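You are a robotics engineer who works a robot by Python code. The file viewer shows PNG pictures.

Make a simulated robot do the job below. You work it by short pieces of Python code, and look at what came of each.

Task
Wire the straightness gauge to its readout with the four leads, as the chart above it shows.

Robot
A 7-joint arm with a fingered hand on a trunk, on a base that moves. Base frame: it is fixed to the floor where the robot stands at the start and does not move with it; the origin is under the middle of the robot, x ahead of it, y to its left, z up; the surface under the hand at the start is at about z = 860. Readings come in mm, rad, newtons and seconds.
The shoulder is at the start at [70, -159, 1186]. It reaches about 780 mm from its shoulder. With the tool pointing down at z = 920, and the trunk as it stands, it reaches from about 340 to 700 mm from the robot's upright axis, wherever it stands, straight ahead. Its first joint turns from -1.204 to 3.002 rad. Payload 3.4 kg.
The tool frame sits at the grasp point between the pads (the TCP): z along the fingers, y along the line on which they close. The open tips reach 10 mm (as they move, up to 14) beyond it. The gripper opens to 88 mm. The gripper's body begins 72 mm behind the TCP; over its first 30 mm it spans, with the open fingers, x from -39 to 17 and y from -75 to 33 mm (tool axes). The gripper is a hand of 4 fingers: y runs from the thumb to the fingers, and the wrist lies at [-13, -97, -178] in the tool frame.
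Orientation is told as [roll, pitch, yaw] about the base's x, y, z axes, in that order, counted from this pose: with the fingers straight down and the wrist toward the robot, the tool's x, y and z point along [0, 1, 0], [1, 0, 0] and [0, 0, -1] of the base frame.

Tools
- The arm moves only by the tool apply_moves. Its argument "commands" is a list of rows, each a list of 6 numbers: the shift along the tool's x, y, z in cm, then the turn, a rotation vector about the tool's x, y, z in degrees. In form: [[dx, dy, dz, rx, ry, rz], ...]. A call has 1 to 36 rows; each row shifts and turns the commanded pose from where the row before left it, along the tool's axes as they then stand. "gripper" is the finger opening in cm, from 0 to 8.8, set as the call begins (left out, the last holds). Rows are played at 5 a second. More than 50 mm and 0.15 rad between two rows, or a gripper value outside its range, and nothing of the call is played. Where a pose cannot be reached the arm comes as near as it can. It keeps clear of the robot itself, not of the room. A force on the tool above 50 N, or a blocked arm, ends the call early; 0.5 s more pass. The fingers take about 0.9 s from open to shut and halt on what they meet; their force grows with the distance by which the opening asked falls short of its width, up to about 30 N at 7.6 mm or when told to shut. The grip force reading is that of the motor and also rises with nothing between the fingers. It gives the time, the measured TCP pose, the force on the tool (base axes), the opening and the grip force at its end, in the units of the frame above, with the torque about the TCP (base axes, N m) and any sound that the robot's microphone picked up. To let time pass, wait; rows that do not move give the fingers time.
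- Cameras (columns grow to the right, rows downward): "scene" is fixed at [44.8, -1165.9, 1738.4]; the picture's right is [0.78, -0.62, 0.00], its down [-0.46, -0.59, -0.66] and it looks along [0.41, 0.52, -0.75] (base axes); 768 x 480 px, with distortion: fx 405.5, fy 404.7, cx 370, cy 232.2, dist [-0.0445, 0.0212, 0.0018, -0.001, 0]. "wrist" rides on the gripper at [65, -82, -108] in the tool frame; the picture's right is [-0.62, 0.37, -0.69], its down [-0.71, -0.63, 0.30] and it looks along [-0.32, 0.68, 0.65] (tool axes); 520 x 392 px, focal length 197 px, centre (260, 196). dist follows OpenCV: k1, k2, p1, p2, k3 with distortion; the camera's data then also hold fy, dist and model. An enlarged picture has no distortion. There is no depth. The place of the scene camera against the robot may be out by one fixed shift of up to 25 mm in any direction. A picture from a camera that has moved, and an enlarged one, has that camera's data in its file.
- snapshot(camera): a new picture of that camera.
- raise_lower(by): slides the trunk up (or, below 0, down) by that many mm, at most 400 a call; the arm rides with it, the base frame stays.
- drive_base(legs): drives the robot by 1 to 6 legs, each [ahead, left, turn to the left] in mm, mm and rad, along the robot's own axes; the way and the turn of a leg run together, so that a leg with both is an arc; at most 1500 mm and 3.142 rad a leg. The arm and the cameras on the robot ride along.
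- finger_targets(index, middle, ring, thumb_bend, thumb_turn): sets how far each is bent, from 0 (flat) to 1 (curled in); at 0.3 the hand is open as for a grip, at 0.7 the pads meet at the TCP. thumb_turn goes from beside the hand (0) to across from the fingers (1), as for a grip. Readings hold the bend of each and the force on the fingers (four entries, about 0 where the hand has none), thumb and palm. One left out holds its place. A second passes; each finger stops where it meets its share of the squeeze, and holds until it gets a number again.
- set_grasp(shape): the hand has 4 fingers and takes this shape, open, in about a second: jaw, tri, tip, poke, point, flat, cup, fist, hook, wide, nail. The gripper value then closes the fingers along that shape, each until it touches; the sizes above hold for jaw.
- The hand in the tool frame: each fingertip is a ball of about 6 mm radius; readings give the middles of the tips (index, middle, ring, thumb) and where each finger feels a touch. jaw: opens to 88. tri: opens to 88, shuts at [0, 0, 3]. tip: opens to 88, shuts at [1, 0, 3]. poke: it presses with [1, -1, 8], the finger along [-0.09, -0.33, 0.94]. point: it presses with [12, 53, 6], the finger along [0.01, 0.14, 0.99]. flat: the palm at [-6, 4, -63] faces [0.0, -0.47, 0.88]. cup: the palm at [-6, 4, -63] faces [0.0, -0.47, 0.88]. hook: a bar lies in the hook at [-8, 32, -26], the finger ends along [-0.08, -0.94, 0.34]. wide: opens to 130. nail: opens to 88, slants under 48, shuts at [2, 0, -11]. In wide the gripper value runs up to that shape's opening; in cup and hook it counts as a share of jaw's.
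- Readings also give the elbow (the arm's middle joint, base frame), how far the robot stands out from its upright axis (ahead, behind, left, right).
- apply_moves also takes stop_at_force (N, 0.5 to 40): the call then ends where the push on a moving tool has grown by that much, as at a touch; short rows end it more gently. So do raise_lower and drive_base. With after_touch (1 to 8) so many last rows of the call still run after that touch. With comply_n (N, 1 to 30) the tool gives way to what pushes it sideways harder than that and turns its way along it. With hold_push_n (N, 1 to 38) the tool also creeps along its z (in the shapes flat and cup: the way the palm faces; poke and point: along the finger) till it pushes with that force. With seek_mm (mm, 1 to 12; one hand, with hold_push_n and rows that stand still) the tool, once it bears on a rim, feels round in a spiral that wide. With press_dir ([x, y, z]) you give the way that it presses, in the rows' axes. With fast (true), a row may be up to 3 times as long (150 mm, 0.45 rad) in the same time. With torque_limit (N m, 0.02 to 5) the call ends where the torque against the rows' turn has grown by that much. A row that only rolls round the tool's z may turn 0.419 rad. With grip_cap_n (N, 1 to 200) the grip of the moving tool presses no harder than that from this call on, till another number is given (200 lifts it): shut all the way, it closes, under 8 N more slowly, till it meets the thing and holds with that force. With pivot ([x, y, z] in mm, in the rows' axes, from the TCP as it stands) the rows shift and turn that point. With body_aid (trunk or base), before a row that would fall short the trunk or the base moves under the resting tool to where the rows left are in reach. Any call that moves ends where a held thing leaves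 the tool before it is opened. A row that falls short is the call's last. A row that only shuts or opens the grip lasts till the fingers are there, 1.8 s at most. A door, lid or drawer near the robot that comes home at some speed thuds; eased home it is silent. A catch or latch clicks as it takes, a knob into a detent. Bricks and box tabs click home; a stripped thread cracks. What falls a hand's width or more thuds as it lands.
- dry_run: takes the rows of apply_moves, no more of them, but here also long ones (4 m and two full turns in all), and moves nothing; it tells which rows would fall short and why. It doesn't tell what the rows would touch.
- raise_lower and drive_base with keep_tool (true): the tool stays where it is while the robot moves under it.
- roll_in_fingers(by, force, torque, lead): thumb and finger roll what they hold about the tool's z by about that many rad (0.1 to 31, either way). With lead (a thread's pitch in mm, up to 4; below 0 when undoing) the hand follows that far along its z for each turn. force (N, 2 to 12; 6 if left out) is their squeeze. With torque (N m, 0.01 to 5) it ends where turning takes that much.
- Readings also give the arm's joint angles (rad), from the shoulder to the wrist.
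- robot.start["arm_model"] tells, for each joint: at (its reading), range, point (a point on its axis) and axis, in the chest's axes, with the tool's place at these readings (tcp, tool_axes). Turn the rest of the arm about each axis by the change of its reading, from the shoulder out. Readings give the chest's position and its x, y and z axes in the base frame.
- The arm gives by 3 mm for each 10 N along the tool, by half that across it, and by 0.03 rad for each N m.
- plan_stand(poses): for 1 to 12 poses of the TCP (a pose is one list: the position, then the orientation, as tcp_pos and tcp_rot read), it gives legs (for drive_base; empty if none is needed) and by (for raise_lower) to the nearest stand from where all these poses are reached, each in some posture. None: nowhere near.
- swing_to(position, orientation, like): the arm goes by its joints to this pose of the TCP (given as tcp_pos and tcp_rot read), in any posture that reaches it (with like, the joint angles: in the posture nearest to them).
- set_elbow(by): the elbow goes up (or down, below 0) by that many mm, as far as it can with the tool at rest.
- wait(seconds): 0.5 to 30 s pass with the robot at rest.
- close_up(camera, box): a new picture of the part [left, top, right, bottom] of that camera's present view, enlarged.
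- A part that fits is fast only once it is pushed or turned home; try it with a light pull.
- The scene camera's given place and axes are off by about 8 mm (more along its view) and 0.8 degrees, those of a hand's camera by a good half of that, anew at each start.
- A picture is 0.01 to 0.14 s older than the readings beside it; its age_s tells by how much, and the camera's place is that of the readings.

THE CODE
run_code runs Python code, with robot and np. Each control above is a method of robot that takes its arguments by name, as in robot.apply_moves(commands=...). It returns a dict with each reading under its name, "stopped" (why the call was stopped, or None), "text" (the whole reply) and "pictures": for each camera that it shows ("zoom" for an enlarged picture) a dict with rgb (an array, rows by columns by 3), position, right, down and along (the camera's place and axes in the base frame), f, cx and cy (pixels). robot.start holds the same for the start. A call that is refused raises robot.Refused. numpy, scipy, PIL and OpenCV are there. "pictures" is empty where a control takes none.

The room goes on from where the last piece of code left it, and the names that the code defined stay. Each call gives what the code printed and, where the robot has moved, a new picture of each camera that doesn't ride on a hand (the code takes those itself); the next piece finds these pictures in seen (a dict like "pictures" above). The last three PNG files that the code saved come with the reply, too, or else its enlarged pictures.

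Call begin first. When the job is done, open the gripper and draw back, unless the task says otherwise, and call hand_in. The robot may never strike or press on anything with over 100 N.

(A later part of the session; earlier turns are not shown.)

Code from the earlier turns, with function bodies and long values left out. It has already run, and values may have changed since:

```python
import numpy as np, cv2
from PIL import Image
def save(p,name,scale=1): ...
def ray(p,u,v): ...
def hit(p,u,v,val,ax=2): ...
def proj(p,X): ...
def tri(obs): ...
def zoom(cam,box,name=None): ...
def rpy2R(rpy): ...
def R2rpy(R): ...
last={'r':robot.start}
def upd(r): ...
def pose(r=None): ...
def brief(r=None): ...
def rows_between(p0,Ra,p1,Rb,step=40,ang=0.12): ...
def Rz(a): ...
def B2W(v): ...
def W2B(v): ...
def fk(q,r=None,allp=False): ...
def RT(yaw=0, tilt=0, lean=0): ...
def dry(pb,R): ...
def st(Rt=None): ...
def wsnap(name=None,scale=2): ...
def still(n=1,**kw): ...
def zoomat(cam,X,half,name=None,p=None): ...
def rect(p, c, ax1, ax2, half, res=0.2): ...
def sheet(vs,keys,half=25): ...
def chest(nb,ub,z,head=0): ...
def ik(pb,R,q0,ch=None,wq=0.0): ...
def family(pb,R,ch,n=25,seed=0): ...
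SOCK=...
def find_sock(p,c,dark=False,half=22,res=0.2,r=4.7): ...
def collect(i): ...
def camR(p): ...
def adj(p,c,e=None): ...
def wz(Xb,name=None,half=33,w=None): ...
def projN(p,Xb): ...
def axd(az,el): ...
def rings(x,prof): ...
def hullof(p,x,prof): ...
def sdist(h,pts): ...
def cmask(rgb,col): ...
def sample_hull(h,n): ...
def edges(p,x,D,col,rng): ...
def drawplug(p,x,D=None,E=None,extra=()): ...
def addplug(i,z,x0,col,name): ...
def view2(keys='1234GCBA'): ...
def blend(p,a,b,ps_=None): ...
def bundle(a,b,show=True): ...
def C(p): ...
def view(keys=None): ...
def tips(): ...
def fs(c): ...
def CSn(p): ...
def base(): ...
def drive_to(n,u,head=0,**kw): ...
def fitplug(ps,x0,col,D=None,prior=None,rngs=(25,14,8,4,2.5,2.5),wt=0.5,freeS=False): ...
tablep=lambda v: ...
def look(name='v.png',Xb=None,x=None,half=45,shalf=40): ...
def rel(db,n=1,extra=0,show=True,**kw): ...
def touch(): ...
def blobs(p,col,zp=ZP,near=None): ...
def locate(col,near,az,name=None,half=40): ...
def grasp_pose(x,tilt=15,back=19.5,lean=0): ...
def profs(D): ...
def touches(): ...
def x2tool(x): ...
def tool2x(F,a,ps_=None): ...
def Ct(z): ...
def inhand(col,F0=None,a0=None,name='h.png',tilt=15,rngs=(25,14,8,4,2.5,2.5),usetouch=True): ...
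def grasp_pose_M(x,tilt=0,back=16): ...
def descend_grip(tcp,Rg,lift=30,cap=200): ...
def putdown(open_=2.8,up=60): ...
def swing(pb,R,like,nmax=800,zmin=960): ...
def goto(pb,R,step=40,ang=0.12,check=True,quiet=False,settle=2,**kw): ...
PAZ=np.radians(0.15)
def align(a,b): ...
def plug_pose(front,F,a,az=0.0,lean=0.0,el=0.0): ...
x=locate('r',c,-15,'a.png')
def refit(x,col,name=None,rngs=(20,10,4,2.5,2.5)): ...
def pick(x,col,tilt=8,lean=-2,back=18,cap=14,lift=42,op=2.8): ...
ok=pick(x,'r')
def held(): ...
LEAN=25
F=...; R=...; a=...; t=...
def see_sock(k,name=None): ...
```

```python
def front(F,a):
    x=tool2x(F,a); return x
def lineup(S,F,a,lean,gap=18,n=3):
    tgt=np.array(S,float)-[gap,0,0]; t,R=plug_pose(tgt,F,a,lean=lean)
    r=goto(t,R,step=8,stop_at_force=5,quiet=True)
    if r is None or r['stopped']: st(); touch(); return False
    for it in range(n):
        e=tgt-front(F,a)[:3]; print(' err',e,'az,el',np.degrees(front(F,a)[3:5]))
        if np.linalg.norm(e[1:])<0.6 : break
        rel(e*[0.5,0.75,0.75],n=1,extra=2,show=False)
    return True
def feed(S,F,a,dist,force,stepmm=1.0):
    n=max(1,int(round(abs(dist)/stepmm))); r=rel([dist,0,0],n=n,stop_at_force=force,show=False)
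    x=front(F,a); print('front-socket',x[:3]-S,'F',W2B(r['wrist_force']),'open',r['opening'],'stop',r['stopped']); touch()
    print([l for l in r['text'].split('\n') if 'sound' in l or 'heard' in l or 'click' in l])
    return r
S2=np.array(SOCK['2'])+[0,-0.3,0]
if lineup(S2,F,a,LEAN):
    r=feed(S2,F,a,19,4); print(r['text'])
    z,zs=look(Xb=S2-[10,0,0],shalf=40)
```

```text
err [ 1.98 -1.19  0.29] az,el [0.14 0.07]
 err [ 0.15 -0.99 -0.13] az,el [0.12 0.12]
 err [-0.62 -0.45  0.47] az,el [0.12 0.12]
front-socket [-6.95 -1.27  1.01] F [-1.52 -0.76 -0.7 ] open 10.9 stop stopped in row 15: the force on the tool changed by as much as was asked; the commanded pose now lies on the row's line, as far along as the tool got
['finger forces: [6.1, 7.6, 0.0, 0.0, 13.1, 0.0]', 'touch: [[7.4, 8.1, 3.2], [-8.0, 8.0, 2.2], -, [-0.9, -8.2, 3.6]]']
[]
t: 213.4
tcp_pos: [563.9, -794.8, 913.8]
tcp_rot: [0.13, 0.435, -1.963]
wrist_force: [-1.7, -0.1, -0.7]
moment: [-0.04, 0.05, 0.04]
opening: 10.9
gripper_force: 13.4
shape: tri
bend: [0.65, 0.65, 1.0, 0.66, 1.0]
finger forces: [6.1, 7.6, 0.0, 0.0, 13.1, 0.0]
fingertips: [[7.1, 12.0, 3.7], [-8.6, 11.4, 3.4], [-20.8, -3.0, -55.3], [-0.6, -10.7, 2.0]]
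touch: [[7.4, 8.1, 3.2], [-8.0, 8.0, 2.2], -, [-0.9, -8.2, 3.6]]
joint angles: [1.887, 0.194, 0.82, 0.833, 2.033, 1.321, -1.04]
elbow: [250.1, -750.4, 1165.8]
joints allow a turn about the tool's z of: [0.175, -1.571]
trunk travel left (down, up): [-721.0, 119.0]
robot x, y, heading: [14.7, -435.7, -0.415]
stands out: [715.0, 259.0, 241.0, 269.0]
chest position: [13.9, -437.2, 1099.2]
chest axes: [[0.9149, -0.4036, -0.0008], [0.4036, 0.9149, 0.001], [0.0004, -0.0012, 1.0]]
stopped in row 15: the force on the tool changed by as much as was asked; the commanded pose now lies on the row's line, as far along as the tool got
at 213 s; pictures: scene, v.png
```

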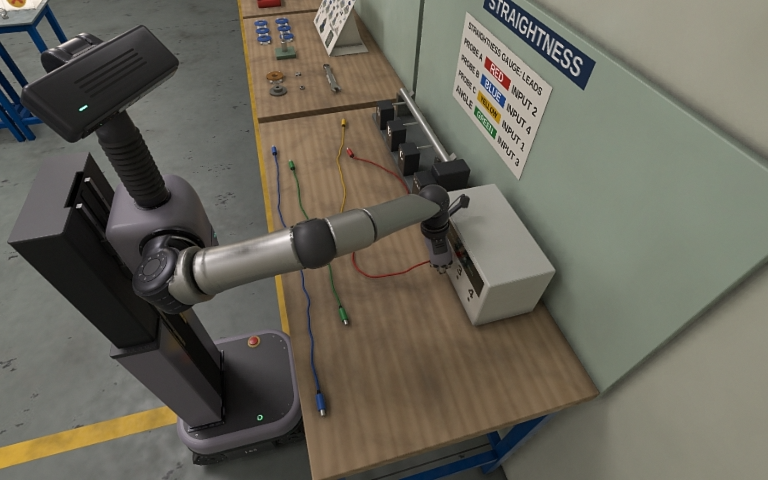

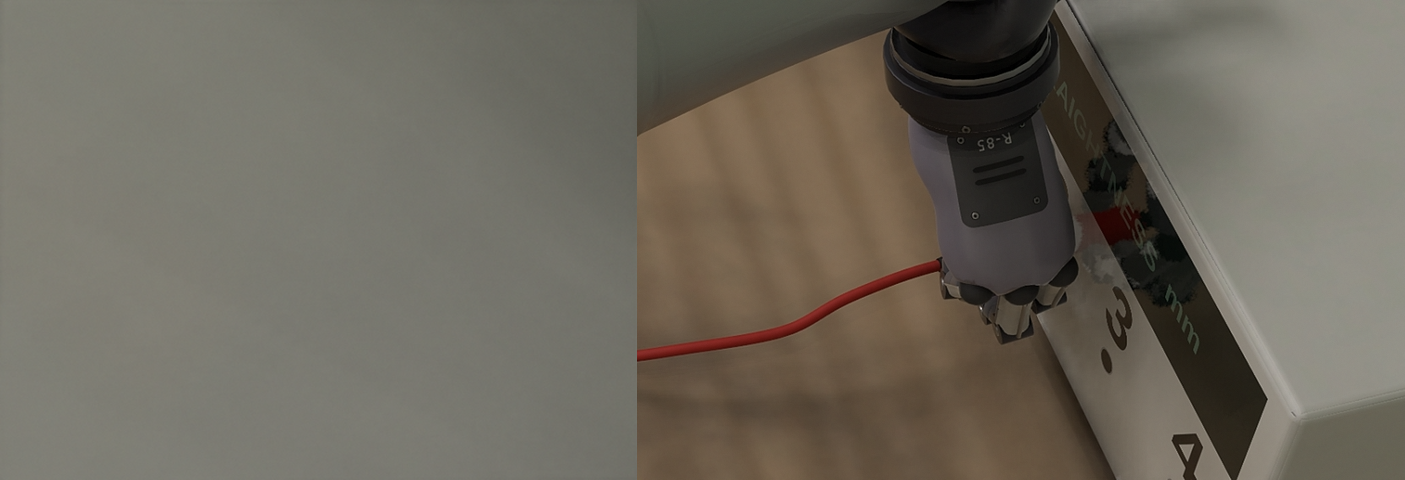

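```python
still(3,gripper=0,grip_cap_n=22); st(); touch()
def pushsteps(S,F,a,n,d=1.5,fmax=22):
    for i in range(n):
        r=rel([d,0,0],n=1,extra=3,show=False); x=front(F,a)
        f=W2B(r.get('mean force',r['wrist_force']))
        snd=[l for l in r['text'].split('\n') if 'sound' in l.lower() or 'heard' in l or 'click' in l]
        print(i,'front',x[:3]-S,'F',f,'M',W2B(r['moment']),'open',r['opening'],touches(),snd,r['stopped'])
        if f[0]<-fmax or r['stopped'] or snd: break
    return r
r=pushsteps(S2,F,a,7,fmax=14)
```

```text
t 214.0 B [ 832.11 -507.09  914.3 ]  F [-1.8   0.64  0.1 ] open 10.1 gf 22.0 stop None
['finger forces: [10.1, 10.4, 0.1, 0.0, 21.3, 0.0]', 'touch: [[5.9, 7.7, 4.7], [-8.6, 7.9, 2.7], -, [-1.1, -7.7, 3.1]]']
0 front [-5.52 -1.3   2.41] F [-2.83  0.   -0.01] M [-0.01  0.01  0.01] open 9.2 [[6.1, 7.4, 3.0], [-9.2, 8.0, 2.8], None, [-0.8, -6.8, 3.1]] [] None
1 front [-4.94 -1.38  0.61] F [-3.91  0.01  0.27] M [ 0.02 -0.02 -0.01] open 9.0 [[6.5, 8.5, 4.3], [-7.5, 7.8, 2.8], None, [-0.9, -7.0, 2.4]] [] None
2 front [-4.67 -1.82  0.21] F [-7.7  -1.16 -0.99] M [-0.01  0.03 -0.02] open 8.9 [[6.9, 7.5, 2.9], [-5.6, 8.6, 2.9], None, [-1.2, -6.4, 2.7]] [] None
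3 front [-3.72 -1.74  1.51] F [-9.3  -1.28 -1.51] M [-0.01  0.04 -0.02] open 9.0 [[6.0, 8.1, 3.1], [-5.8, 8.4, 2.5], None, [-1.5, -6.7, 3.0]] [] None
4 front [-3.45 -1.58  1.71] F [-10.95  -1.11  -1.61] M [-0.02  0.06 -0.03] open 9.0 [[5.7, 7.9, 2.9], [-5.8, 8.2, 2.7], None, [0.3, -6.9, 3.4]] [] None
5 front [-0.42 -0.46  2.09] F [-9.85  0.23  0.5 ] M [0.01 0.   0.05] open 9.8 [[6.2, 7.8, 4.7], [-10.8, 8.2, 3.0], None, [-1.4, -7.8, 2.4]] [] None
6 front [ 0.08 -0.38  2.18] F [-12.19  -0.25   1.07] M [ 0.01 -0.02  0.  ] open 9.8 [[6.0, 8.2, 3.9], [-10.8, 8.3, 2.3], None, [-2.4, -7.6, 3.4]] [] None
at 220 s; pictures: scene
```

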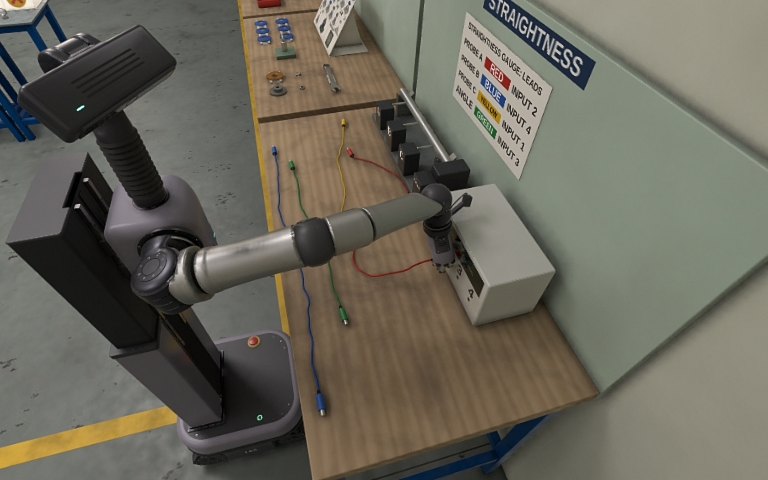

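```python
print(last['r']['text'])
r=pushsteps(S2,F,a,3,fmax=17); print(r['fingertips'],r['finger forces'])
S=robot.snapshot(camera='scene')['pictures']['scene']; zs=zoomat('scene',B2W(S2),40,'a.png',p=CSn(S))
```

```text
t: 220.4
tcp_pos: [570.7, -796.8, 915.0]
tcp_rot: [0.128, 0.435, -1.962]
wrist_force: [-11.0, 5.1, 2.2]
mean force: [-11.3, 4.59, 1.07]
moment: [0.0, -0.02, 0.0]
opening: 9.8
gripper_force: 22.1
shape: tri
bend: [0.66, 0.66, 1.0, 0.66, 1.0]
finger forces: [11.4, 10.9, 0.0, 0.1, 22.5, 0.0]
fingertips: [[6.4, 10.8, 2.6], [-11.9, 11.3, 2.7], [-20.8, -3.0, -55.3], [-1.5, -11.5, 2.2]]
touch: [[6.0, 8.2, 3.9], [-10.8, 8.3, 2.3], -, [-2.4, -7.6, 3.4]]
joint angles: [1.843, 0.15, 0.831, 0.716, 2.042, 1.351, -1.093]
elbow: [255.7, -737.1, 1156.2]
joints allow a turn about the tool's z of: [0.175, -1.571]
trunk travel left (down, up): [-721.0, 119.0]
robot x, y, heading: [14.7, -435.7, -0.415]
stands out: [722.0, 259.0, 241.0, 257.0]
chest position: [12.0, -436.7, 1098.5]
chest axes: [[0.9149, -0.4037, 0.0017], [0.4037, 0.9149, 0.0009], [-0.0019, -0.0001, 1.0]]
0 front [ 0.59 -0.05  2.04] F [-13.99  -0.4    0.43] M [ 0.02 -0.02  0.03] open 9.9 [[6.9, 7.6, 3.3], [-11.6, 7.1, 3.6], None, [-2.6, -8.3, 3.5]] [] None
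1 front [3.05 0.56 2.88] F [-14.3   -1.12   0.15] M [-0.01 -0.01 -0.04] open 9.4 [[5.1, 7.6, 4.3], [-11.9, 8.3, 2.9], None, [-3.0, -8.0, 2.0]] [] None
2 front [ 3.87 -0.7   1.29] F [-13.88  -2.31  -1.16] M [-0.01  0.03 -0.08] open 7.8 [[6.5, 8.2, 3.5], [-6.0, 8.7, 2.8], None, [-2.0, -8.1, 2.7]] ['heard: snap'] None
[[7.2, 11.1, 3.1], [-6.0, 11.1, 2.6], [-20.8, -3.0, -55.3], [-1.8, -10.6, 1.7]] [13.7, 9.7, 0.1, 0.0, 20.9, 0.1]
at 224 s; pictures: scene, a.png
```

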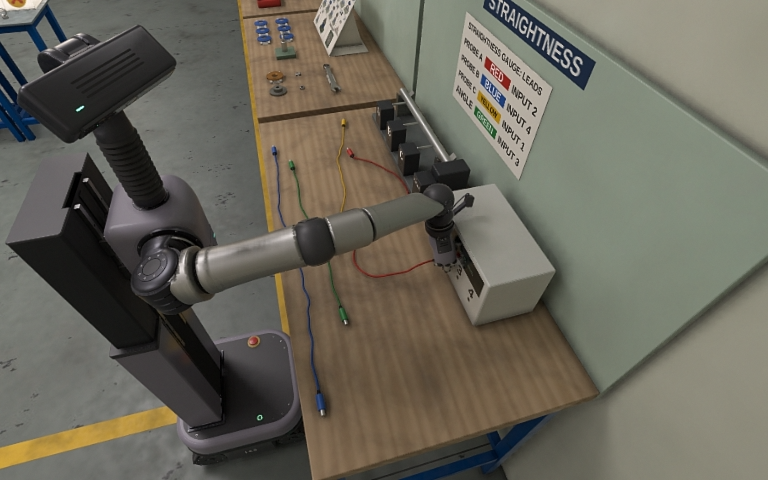

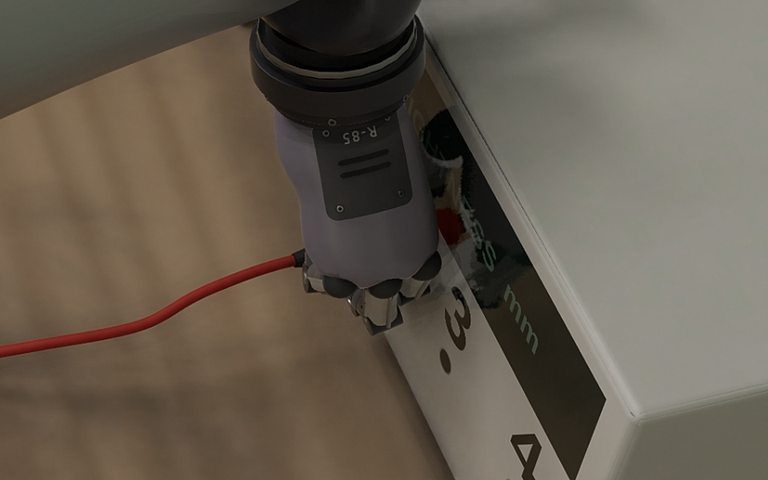

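```python
def mf(): 
    r=last['r']; return W2B(r.get('mean force',r['wrist_force']))
def heard(): return [l for l in last['r']['text'].split('\n') if l.startswith('heard')]
def relax_and_pull(S,F,a,pull=2.5):
    for i in range(12):
        f=mf()
        if f[0]>=pull: break
        d=-min(2.5,max(0.7,(pull+0.5-f[0])*0.3))
        rel([d,np.clip(f[1]*0.2,-.6,.6),np.clip(f[2]*0.2,-.6,.6)],n=1,extra=3,show=False)
        print('  pull: front',front(F,a)[:3]-S,'F',mf(),heard())
    rel([0.7,0,0],n=1,extra=2,show=False)
relax_and_pull(S2,F,a)
```

```text
pull: front [ 3.32 -0.84  0.83] F [-10.02  -2.01  -1.13] []
  pull: front [ 3.36 -0.37  0.78] F [-4.77 -0.52  1.23] []
  pull: front [ 1.98 -0.2   1.08] F [-2.11  0.64  0.56] []
  pull: front [ 1.41 -0.12  1.08] F [0.91 0.89 0.22] []
  pull: front [1.77 0.82 0.18] F [2.33 1.29 0.75] []
  pull: front [1.42 0.85 0.41] F [2.75 1.68 1.37] []
at 230 s; pictures: scene
```

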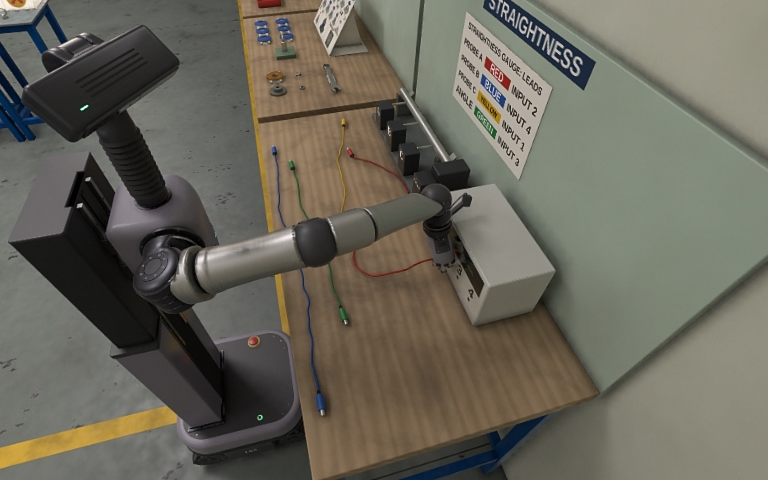

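```python
def release(S,col,name='v.png',back=95):
    still(4,gripper=2.8); st(); touch(); print(heard())
    p,R=pose(); rel(W2B(R@np.array([-4,0,-32])),n=4,stop_at_force=4); touch()
    rel([-back,0,0],n=4,extra=1)
    S=np.array(S); z=wz(S-[14,0,0],half=33); zc=C(z)
    x,_,E,m=fitplug([zc],[*S,PAZ,0],col,rngs=(20,10,4,2.5),wt=0.0,freeS=True,prior=lambda v:np.array([(v[2]-S[2])*5,v[4]*100]))
    print('seated: front-socket',x[:3]-S,'az,el',np.degrees(x[3:5]),'med',round(m,2),len(E[0][0]))
    Sc=robot.snapshot(camera='scene')['pictures']['scene']; zs=zoomat('scene',B2W(S),40,p=CSn(Sc))
    Image.fromarray(np.hstack([cv2.resize(np.array(z['rgb']),(637,480),interpolation=cv2.INTER_CUBIC),zs['rgb']])).save(name)
release(S2,'r')
```

```text
t 231.9 B [ 839.33 -506.92  914.2 ]  F [-0.03  0.32  0.7 ] open 27.7 gf 0.1 stop None
['finger forces: [0.1, 0.1, 0.1, 0.1, 0.0, 0.0]']
[]
t 233.6 B [ 830.53 -521.38  940.9 ]  F [ 0.03 -0.32 -0.1 ] open 27.7 gf 0.0 stop None
['finger forces: [0.0, 0.1, 0.0, 0.0, 0.0, 0.1]']
t 235.0 B [ 735.08 -520.39  942.1 ]  F [ 0.37 -0.6  -0.3 ] open 27.7 gf 0.0 stop None
seated: front-socket [0.73 0.61 0.02] az,el [-1.49 -0.19] med 0.29 132
at 235 s; pictures: scene, v.png
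```

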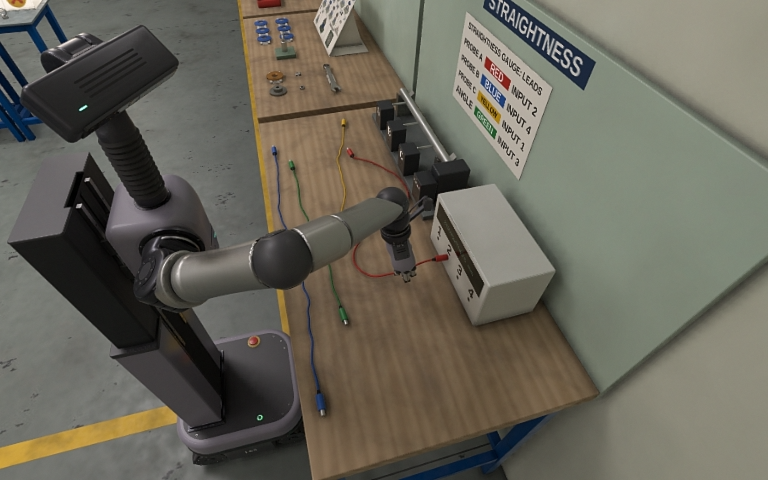

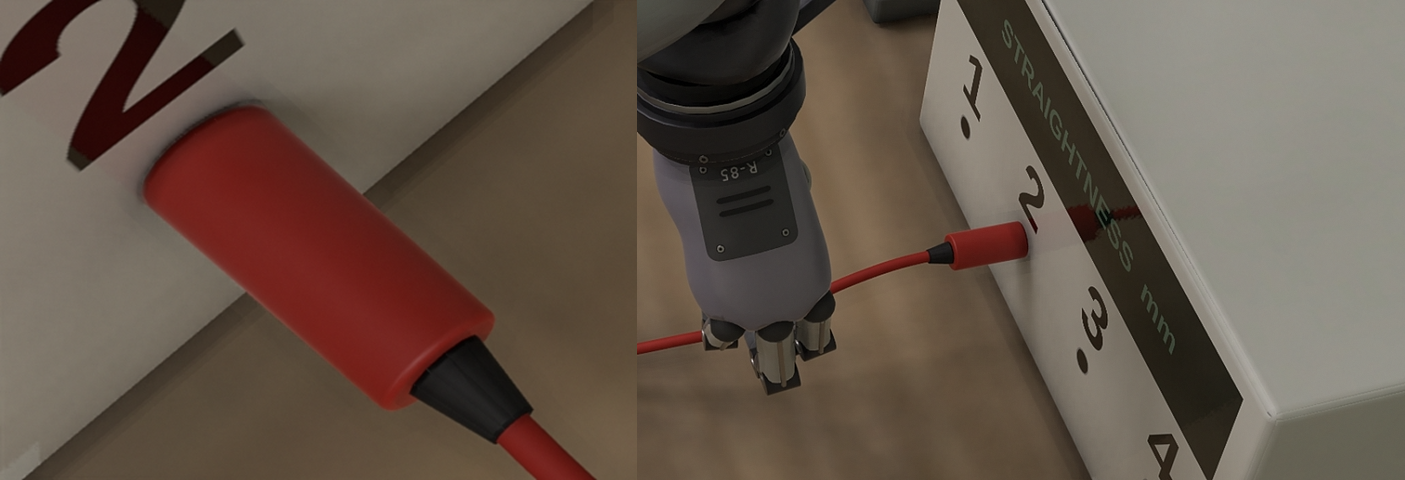

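```python
goto([680,-480,1020],RT(-60,8))
S=robot.snapshot(camera='scene')['pictures']['scene']
zs=zoom('scene',[310,105,438,200],'a.png'); zc=CSn(zs)
for col,near in [('r',[740,20,868.5]),('y',[745,210,868.5])]:
    b=blobs(zc,col,near=np.array(near)); print(col,[bb[1] for bb in b])
drive_to(187,100); st(); print(last['r']['joint angles'])
w=wsnap('w.png')
```

```text
t 236.8 B [ 680.61 -480.79 1021.  ] roterr(deg,B) [0.32 0.36 0.13] F [0.75 0.54 0.6 ] open 27.7 gf 0.0 stop None
r [array([725.18,  27.89, 868.5 ])]
y [array([743.61, 209.74, 868.5 ])]
base [183.94 101.06   0.01] stop None
t 240.0 B [ 679.13   23.74 1020.1 ]  F [0.54 0.78 0.8 ] open 27.7 gf 0.1 stop None
[2.506, 0.335, 0.799, 1.873, 1.751, 1.358, -0.864]
at 240 s; pictures: scene, a.png, w.png
```

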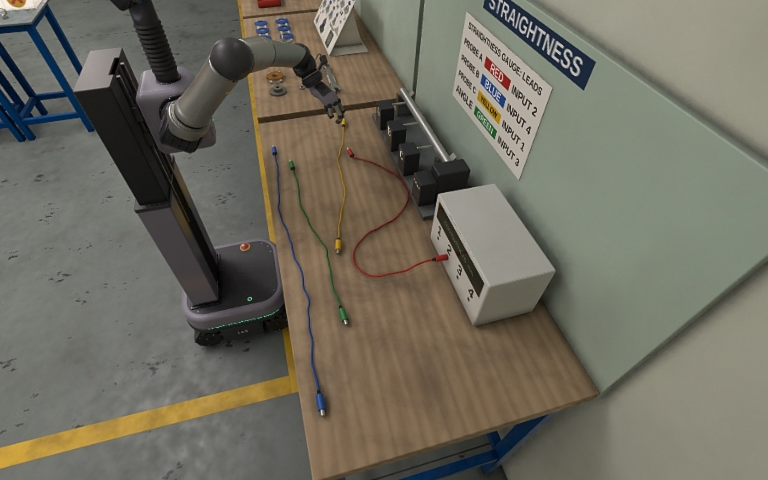

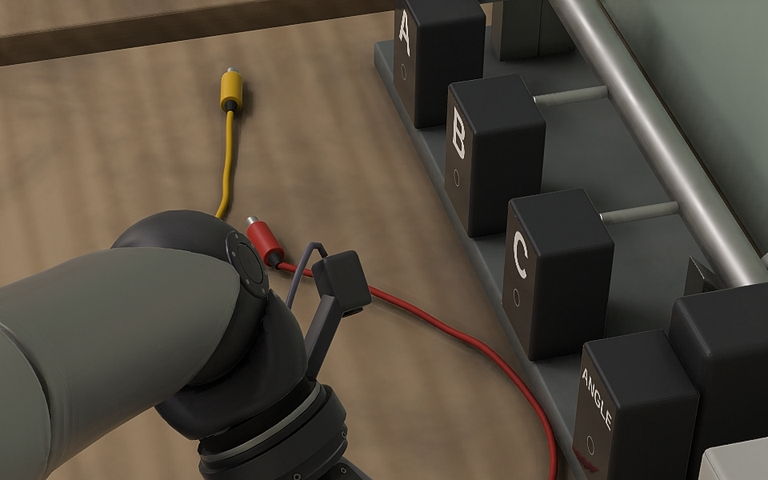

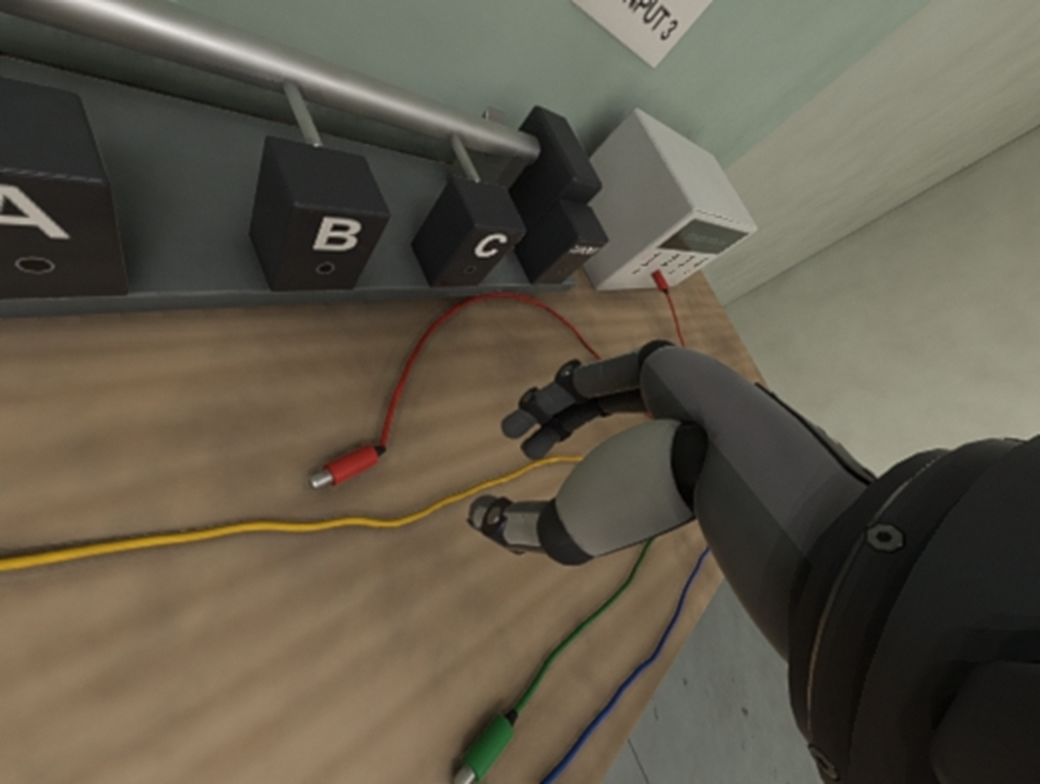

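```python
x=locate('r',[725,28,868.5],105,'a.png')
tcp,Rg,yaw=grasp_pose(x,tilt=8,back=18,lean=-2); print(tcp,yaw)
print('yellow cable',[W2B(hit(C(w),u/2,v/2,863)) for u,v in [(260,526),(390,523),(450,498)]])
print(dry(tcp+[0,0,40],Rg))
for m,q,e,wr in family(tcp,Rg,None,n=14)[:8]: print(round(m,2),q,e,wr)
t,R=plug_pose(np.array(SOCK['A'])+[8,0,0],F,a,lean=10)
for m,q,e,wr in family(t,R,None,n=10)[:4]: print('A',round(m,2),q,e,wr)
for m,q,e,wr in family(t,R,chest(187,250,1098),n=10)[:4]: print('A250',round(m,2),q,e,wr)
```

```text
plug front [724.97  42.93 868.5 ] az 97.9 bias -0.18 med 0.16 n 143
[727.39  24.7  871.27] 7.864199551457432
yellow cable [array([710.83,  85.53, 863.  ]), array([679.71,  14.79, 863.  ]), array([676.95, -36.03, 863.  ])]
every row is in reach
fingertips at the last pose, as now bent (base frame): [[699.0, -264.0, 909.0], [696.0, -278.0, 908.0], [664.0, -290.0, 954.0], [659.0, -260.0, 907.0]]
0.62 [ 2.26  0.47  0.46  1.89 -2.19 -0.36  1.77] [ 468.99 -169.5  1241.01] [ 630.56  -26.2  1042.09]
0.62 [ 2.34  0.28  0.29  1.89  0.63  0.21 -0.88] [ 469.55 -123.36 1267.61] [ 630.54  -26.35 1042.04]
0.62 [ 2.14  0.64  0.66  1.89  1.03  0.52 -1.62] [ 466.34 -206.6  1205.61] [ 630.49  -26.32 1042.01]
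0.46 [ 2.39  0.06  0.12  1.89 -0.36  0.18  0.3 ] [ 467.61  -66.1  1283.06] [ 630.59  -26.3  1042.1 ]
0.29 [ 0.85  0.76  2.28  1.89  0.76  1.27 -2.34] [ 432.29 -230.57  969.91] [ 630.47  -26.27 1042.  ]
0.13 [ 0.74  0.67  2.44  1.89  0.69  1.36 -2.44] [ 426.83 -212.99  942.64] [ 630.46  -26.26 1042.  ]
A250 0.45 [ 1.76  0.05  0.95  0.6   1.71  1.52 -1.04] [ 535.58  102.54 1133.95] [ 809.21  204.16 1102.21]
A250 0.44 [ 1.77  0.03  0.88  0.6   1.79  1.5  -1.05] [ 535.03  105.16 1137.3 ] [ 809.21  204.16 1102.21]
A250 0.43 [ 1.78  0.02  0.83  0.59 -1.31 -1.49  2.09] [ 534.71  107.02 1138.91] [ 809.37  204.12 1102.25]
A250 0.39 [ 1.82 -0.01  0.67  0.59 -1.14 -1.44  2.07] [ 533.21  114.22 1145.46] [ 809.36  204.12 1102.25]
at 240 s; pictures: scene, a.png
```

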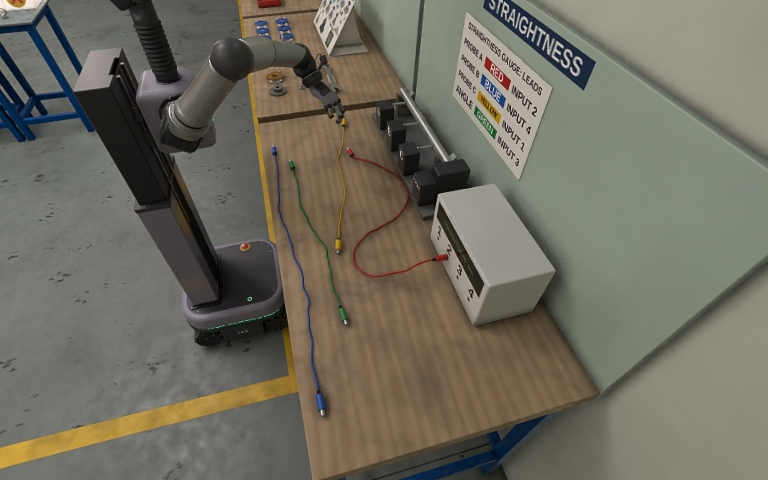

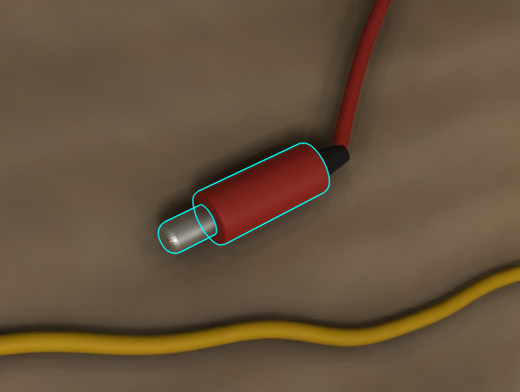

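```python
goto([710,25,960],RT(-30,8))
r=upd(robot.set_elbow(by=-90)); print(r['joint angles'],r['elbow'])
goto(tcp+[0,0,40],Rg); print(last['r']['joint angles'])
ok=pick(x,'r')
if ok: F,a=inhand('r',tilt=8); print(last['r']['joint angles'])
```

```text
t 241.6 B [710.71  23.71 960.7 ] roterr(deg,B) [-0.1   0.12  0.09] F [ 0.08  0.58 -1.6 ] open 27.7 gf 0.0 stop None
[2.012, 0.688, 1.182, 1.948, 1.183, 1.37, -1.262] [348.2, -382.1, 1184.6]
t 244.4 B [728.66  25.77 912.7 ] roterr(deg,B) [-0.1  -0.37  0.04] F [ 0.22 -0.01  0.7 ] open 27.7 gf 0.2 stop None
[1.908, 0.848, 1.121, 1.911, 1.131, 0.836, -1.944]
t 246.3 B [727.84  24.11 878.8 ] roterr(deg,B) [ 0.13  0.07 -0.12] F [-0.67  0.04  0.8 ] open 27.7 gf 0.1 stop None
 refit [725.56  41.49 868.5 ] az 97.6 bias -0.65 med 0.15 n 107
t 247.0 B [729.8   24.63 879.8 ] roterr(deg,B) [0.01 0.05 0.1 ] F [0.34 0.47 0.1 ] open 27.7 gf 0.0 stop None
 refit [725.59  42.27 868.49] az 97.7 bias -0.77 med 0.23 n 102
t 247.7 B [728.54  23.76 880.7 ] roterr(deg,B) [0.01 0.05 0.03] F [0.63 0.05 0.2 ] open 27.7 gf 0.0 stop None
 refit [726.65  41.51 868.53] az 97.8 bias -0.14 med 0.15 n 109
 plug in tool [15.97  0.11 14.55] [ 0.99 -0.    0.14]
t 249.5 B [727.78  23.76 870.9 ]  F [-0.14 -0.17  1.2 ] open 28.3 gf 0.2 stop None
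['finger forces: [0.1, 0.3, 0.1, 0.0, 1.5, 0.0]', 'touch: [-, -, -, [-5.6, -22.4, 10.2]]']
 tips z [869.36 867.26 867.45]
['finger forces: [3.7, 3.6, 0.0, 0.0, 8.7, 0.0]', 'touch: [[6.9, 6.9, 4.3], [-7.5, 6.9, 3.8], -, [-1.1, -10.3, 3.9]]']
t 252.0 B [727.66  24.03 870.7 ]  F [0.26 0.66 2.3 ] open 10.1 gf 13.6 stop None
t 253.5 B [729.3   23.76 910.6 ]  F [-0.13  0.81  0.6 ] open 10.0 gf 14.2 stop None
['finger forces: [7.3, 6.6, 0.0, 0.0, 13.9, 0.0]', 'touch: [[8.4, 6.4, 4.4], [-7.3, 6.8, 2.6], -, [-0.6, -10.4, 1.2]]']
in hand: front [17.94 -1.2   5.39] axis [ 0.98 -0.02  0.19] pitch 10.8 yaw -1.3 foot [-0.38 -0.78  1.89] bias -0.7 med 0.25 n 90 28
  bench: front [725.72  41.96 907.73] az 98.9 el -2.8
[1.894, 0.85, 1.126, 1.901, 1.14, 0.831, -1.957]
at 253 s; pictures: scene, p.png, h.png
```

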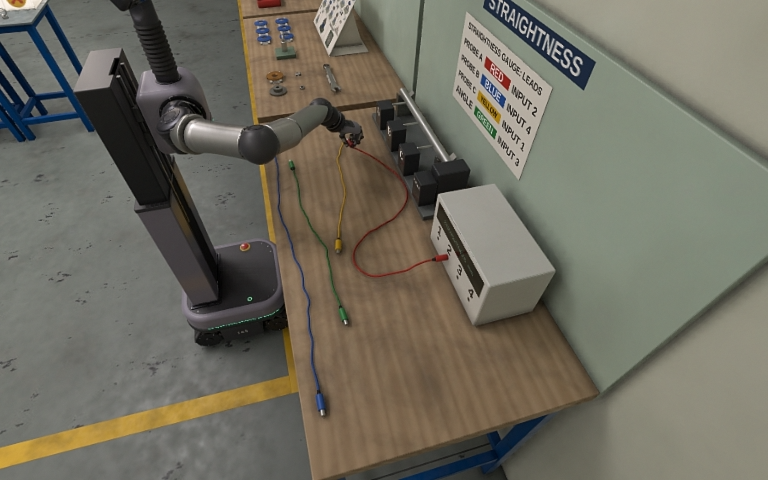

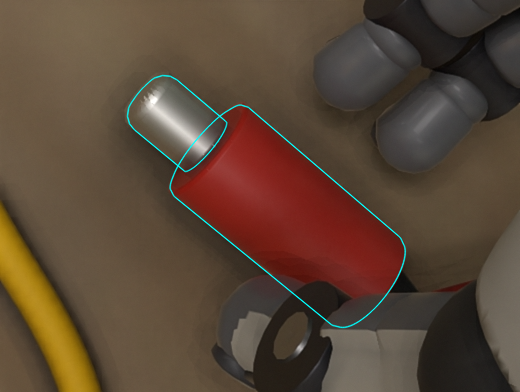

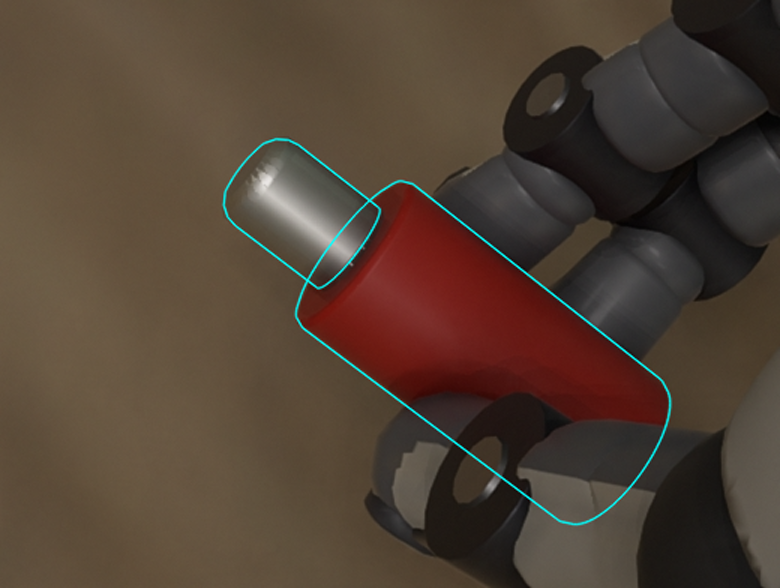

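```python
t,R=plug_pose([735,70,910],F,a,az=45,lean=3); goto(t,R,step=15,ang=0.08); touch()
if held():
    drive_to(192,290,keep_tool=True); st(); touch(); print(last['r']['joint angles'])
LEAN=10
if held():
    t,R=plug_pose(np.array(SOCK['A'])-[95,0,0],F,a,lean=LEAN); goto(t,R,step=15,ang=0.08); touch(); print(last['r']['joint angles'])
    see_sock('A','a.png'); see_sock('B')
    F,a=inhand('r',F,a)
    print(dry(*plug_pose(np.array(SOCK['A'])+[10,0,0],F,a,lean=LEAN)))
```

```text
t 256.3 B [721.86  56.26 912.4 ] roterr(deg,B) [-0.15 -0.12  0.03] F [ 0.3 -0.2  0. ] open 10.1 gf 13.9 stop None
['finger forces: [8.6, 6.0, 0.0, 0.0, 14.6, 0.0]', 'touch: [[7.7, 6.3, 3.3], [-7.5, 7.0, 2.0], -, [0.1, -9.1, 1.4]]']
base [190.6  287.12  -0.  ] stop None
t 260.8 B [723.62  54.19 912.  ]  F [ 0.71 -0.13 -0.3 ] open 10.5 gf 13.5 stop None
['finger forces: [8.4, 5.8, 0.0, 0.0, 14.1, 0.0]', 'touch: [[5.8, 6.7, 4.4], [-6.6, 5.8, 2.3], -, [1.4, -8.7, 1.6]]']
[1.974, 1.065, 1.061, 1.951, 1.059, 1.285, -1.285]
t 263.2 B [741.2  138.38 911.4 ] roterr(deg,B) [-0.26  0.09  0.02] F [-0.24  0.55 -0.1 ] open 9.8 gf 14.4 stop None
['finger forces: [8.1, 5.8, 0.1, 0.0, 14.0, 0.0]', 'touch: [[7.6, 5.8, 3.7], [-6.1, 6.4, 2.0], -, [-0.1, -10.3, 1.6]]']
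[1.864, 0.593, 1.173, 1.593, 1.414, 1.649, -0.524]
socket A score 0.89 on panel [0.  0.2 1. ] at known z [ 0.44 -0.25  0.  ] r 4.9
socket B score 0.94 on panel [0.  1.2 0.8] at known z [0.35 0.11 0.  ] r 4.9
in hand: front [15.45 -1.17  5.65] axis [0.97 0.04 0.25] pitch 14.7 yaw 2.1 foot [-0.33 -1.74  1.5 ] bias -0.38 med 0.33 n 67 23
  bench: front [757.45 139.66 908.89] az -2.4 el -4.5
every row is in reach
fingertips at the last pose, as now bent (base frame): [[839.0, -219.0, 910.0], [826.0, -215.0, 906.0], [801.0, -200.0, 960.0], [840.0, -196.0, 913.0]]
at 263 s; pictures: scene, a.png, h.png
```

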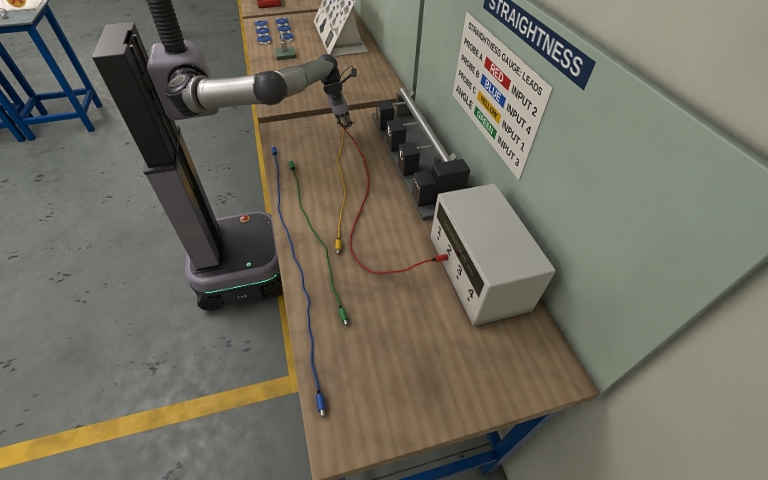

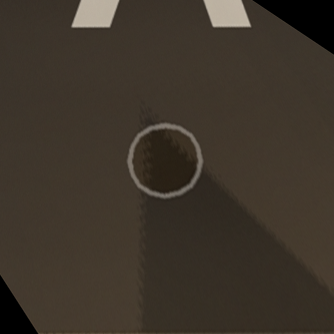

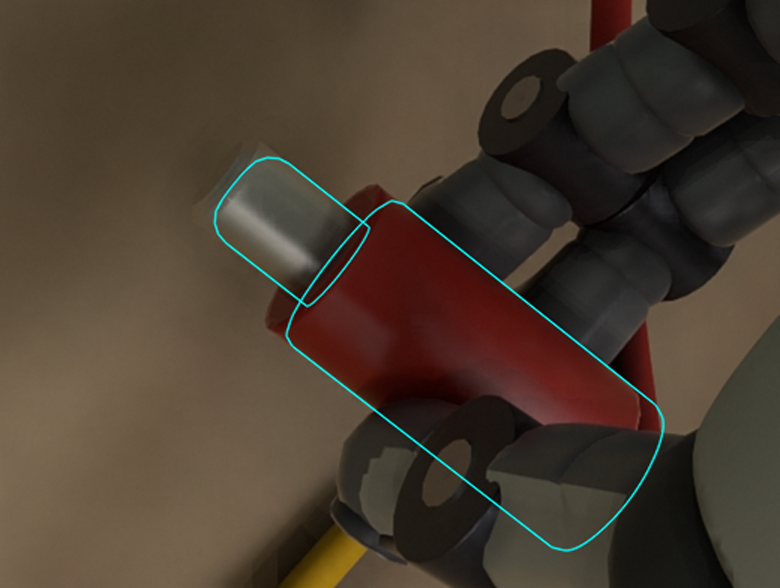

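```python
def cmask(rgb,col):
    hsv=cv2.cvtColor(np.asarray(rgb),cv2.COLOR_RGB2HSV).astype(int);H,S,V=hsv[...,0],hsv[...,1],hsv[...,2]
    if col=='y': m=(H>14)&(H<35)&(S>165)&(V>40)
    if col=='r': m=((H<6)|(H>170))&(S>95)&(V>25)
    if col=='g': m=(H>42)&(H<90)&(S>60)&(V>15)
    if col=='b': m=(H>100)&(H<128)&(S>80)&(V>22)
    return m.astype(np.uint8)
F0=np.array([17.94,-1.2,5.39]); a0=np.array([0.982,-0.0,0.187]); a0/=np.linalg.norm(a0)
F,a=inhand('r',F0,a0,rngs=(10,6,4,4,2.5,2.5))
```

```text
in hand: front [18.06 -2.22  4.7 ] axis [ 0.98 -0.03  0.17] pitch 9.9 yaw -1.5 foot [-0.31 -1.75  1.49] bias -0.33 med 0.24 n 39 13
  bench: front [759.86 140.42 910.46] az 0.2 el 0.8
at 263 s; pictures: h.png
```

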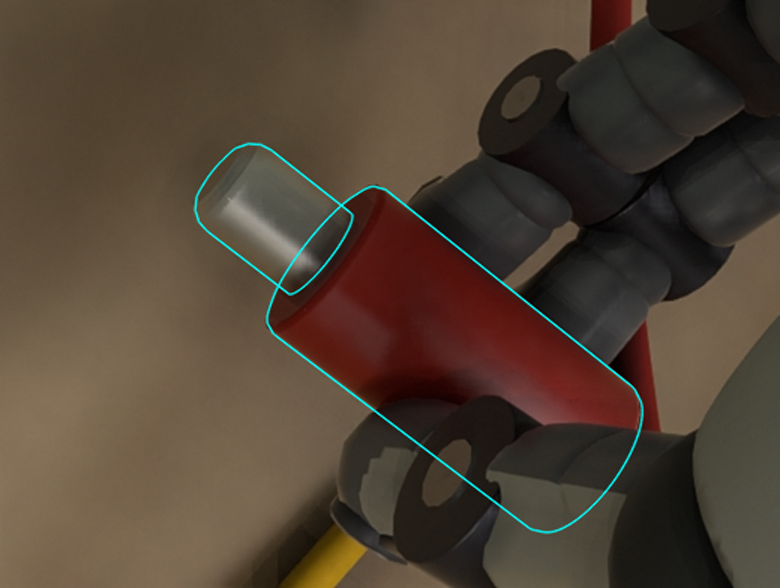

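```python
def cmask(rgb,col):
    hsv=cv2.cvtColor(np.asarray(rgb),cv2.COLOR_RGB2HSV).astype(int);H,S,V=hsv[...,0],hsv[...,1],hsv[...,2]
    if col=='y': m=(H>14)&(H<35)&(S>165)&(V>40)
    if col=='r': m=((H<8)|(H>170))&(S>105)&(V>25)
    if col=='g': m=(H>38)&(H<90)&(S>60)&(V>15)
    if col=='b': m=(H>100)&(H<128)&(S>80)&(V>22)
    return m.astype(np.uint8)
SA=np.array(SOCK['A'])+[0.3,-0.1,0]
t,R=plug_pose(SA-[45,0,0],F,a,lean=LEAN); goto(t,R,step=15)
F,a=inhand('r',F,a,rngs=(8,4,2.5,2.5))
if lineup(SA,F,a,LEAN):
    r=feed(SA,F,a,16,4)
    z,zs=look(Xb=SA-[10,0,0],shalf=40)
```

```text
t 264.5 B [789.85 138.39 912.3 ] roterr(deg,B) [0.09 0.15 0.2 ] F [ 0.18 -0.68  0.3 ] open 9.8 gf 14.1 stop None
in hand: front [18.17 -1.62  5.51] axis [ 0.98 -0.01  0.2 ] pitch 11.5 yaw -0.4 foot [-0.37 -1.49  1.76] bias -0.49 med 0.22 n 71 8
  bench: front [808.72 140.03 910.18] az -0.4 el -1.9
 err [-2.76  0.77 -0.44] az,el [0.01 0.4 ]
 err [-2.7  -0.59  0.51] az,el [-0.08  0.29]
 err [ 0.49  0.35 -0.19] az,el [-0.08  0.29]
front-socket [-5.76 -1.84  0.69] F [-0.03 -0.45 -0.8 ] open 8.4 stop stopped in row 16: the force on the tool changed by as much as was asked; the commanded pose now lies on the row's line, as far along as the tool got
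['finger forces: [7.1, 6.7, 0.0, 0.1, 13.4, 0.1]', 'touch: [[7.2, 6.1, 4.2], [-6.7, 7.0, 2.3], -, [0.1, -8.8, 1.4]]']
[]
at 271 s; pictures: scene, h.png, v.png
```

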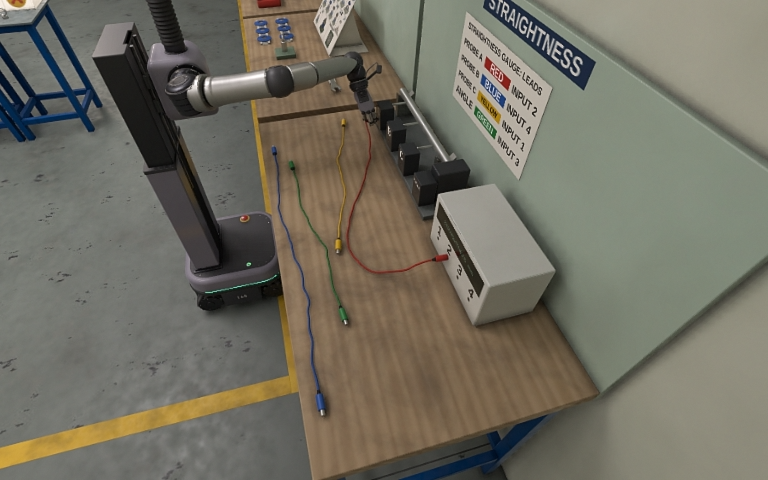

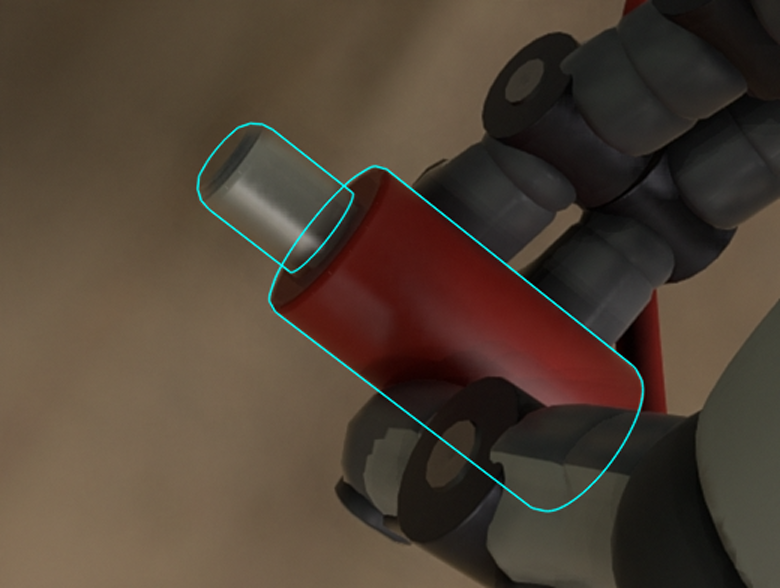

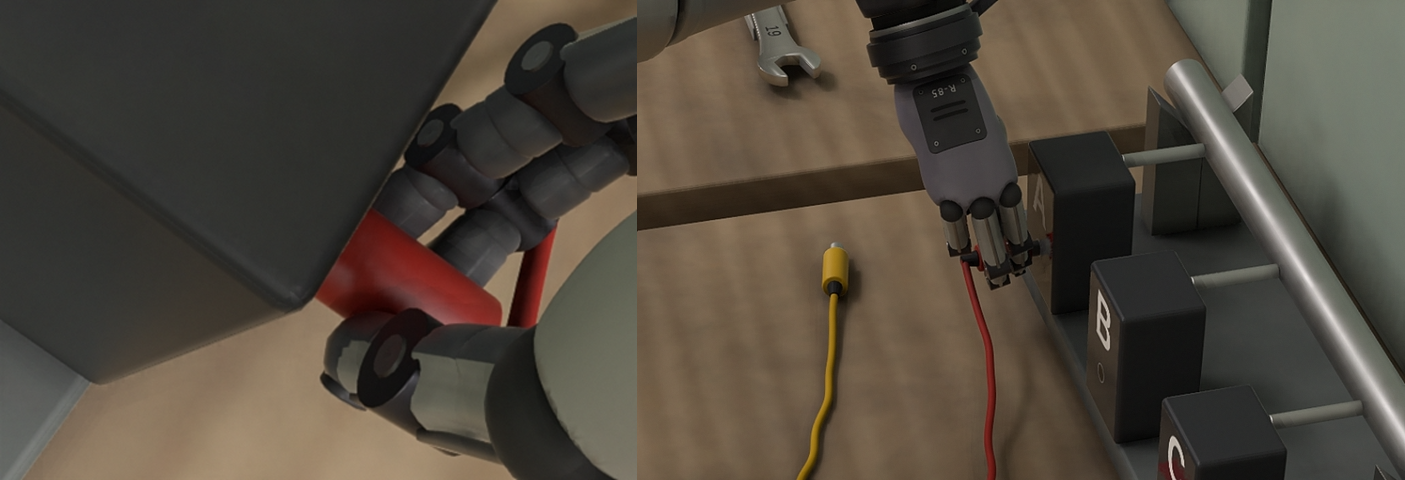

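```python
def pushhome(S,F,a,n=14,d=1.6,fmax=21,cap=25):
    still(3,gripper=0,grip_cap_n=cap)
    for i in range(n):
        f=mf(); r=rel([d,np.clip(f[1]*0.2,-.5,.5),np.clip(f[2]*0.2,-.5,.5)],n=1,extra=3,show=False); x=front(F,a); f=mf()
        print(i,'front',x[:3]-S,'F',f,'open',r['opening'],touches(),heard(),r['stopped'])
        if any('snap' in h for h in heard()): return True
        if f[0]<-fmax or r['stopped'] or (x[0]-S[0])>7: return False
    return False
ok=pushhome(SA,F,a)
if ok:
    relax_and_pull(SA,F,a); release(SA,'r')
```

```text
0 front [-5.15 -1.25 -0.44] F [-4.5  -1.64 -0.86] open 6.4 [[6.5, 5.2, 2.5], [-5.4, 6.2, 1.6], None, [0.2, -10.0, 2.6]] [] None
1 front [-3.94 -1.27  1.66] F [-6.11 -1.65 -0.45] open 6.4 [[6.7, 6.1, 2.4], [-5.2, 5.6, 2.0], None, [-0.9, -10.1, 2.2]] [] None
2 front [-4.08 -0.68 -0.34] F [-8.08 -0.97 -0.9 ] open 6.4 [[6.6, 6.0, 2.7], [-5.1, 6.4, 2.0], None, [0.9, -9.8, 2.1]] [] None
3 front [-1.94  0.67  1.79] F [-9.37 -0.63 -0.43] open 7.0 [[9.7, 6.2, 4.2], [-10.8, 5.4, 2.4], None, [-1.3, -9.9, 2.0]] [] None
4 front [-0.79 -1.77  0.18] F [-10.45  -0.86  -0.05] open 5.8 [[12.3, 5.1, 3.2], [-12.7, 6.0, 1.9], None, [-1.8, -9.4, 2.2]] [] None
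5 front [2.58 0.88 1.1 ] F [-6.75  1.69  1.33] open 6.6 [[2.2, 7.4, 2.6], [-5.7, 5.9, 1.8], None, [-2.5, -10.1, 1.6]] [] None
6 front [1.91 0.16 1.12] F [-8.84  0.51  0.71] open 6.6 [[1.9, 6.3, 2.7], [-8.6, 6.1, 2.1], None, [-2.7, -9.9, 2.0]] [] None
7 front [ 5.   -0.02 -0.04] F [-8.82 -0.52  0.49] open 6.0 [[1.9, 6.5, 2.2], [-5.6, 6.1, 2.1], None, [-1.8, -10.0, 2.0]] [] None
8 front [ 4.69 -0.81  1.56] F [-9.75 -0.14  0.33] open 6.0 [[9.8, 5.7, 3.8], [-8.5, 6.1, 1.8], None, [-0.8, -9.5, 2.5]] ['heard: snap'] None
  pull: front [ 3.95 -0.31 -0.22] F [-6.36  1.49 -0.21] []
  pull: front [ 3.43 -0.09 -0.05] F [-3.99  0.46 -0.71] []
  pull: front [ 1.31  0.52 -0.23] F [ 0.48  2.19 -0.13] []
  pull: front [-1.69  0.6  -0.88] F [ 0.81  1.91 -0.43] []
  pull: front [0.25 0.64 0.33] F [-0.81  0.15  0.02] []
  pull: front [1.46 1.41 0.07] F [3.76 1.33 0.54] []
t 291.4 B [838.17 138.92 910.8 ]  F [-0.09 -0.04 -0.4 ] open 27.0 gf 0.1 stop None
['finger forces: [0.0, 0.0, 0.0, 0.0, 0.0, 0.0]']
[]
t 293.3 B [826.13 132.   942.9 ]  F [ 0.39 -0.16 -0.3 ] open 27.0 gf 0.0 stop None
['finger forces: [0.0, 0.1, 0.0, 0.0, 0.0, 0.0]']
t 294.8 B [732.81 132.59 940.9 ]  F [ 0.42 -0.47  0.3 ] open 27.0 gf 0.0 stop None
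seated: front-socket [ 0.73  0.13 -0.04] az,el [0.07 0.3 ] med 0.31 120
at 295 s; pictures: scene, v.png
```

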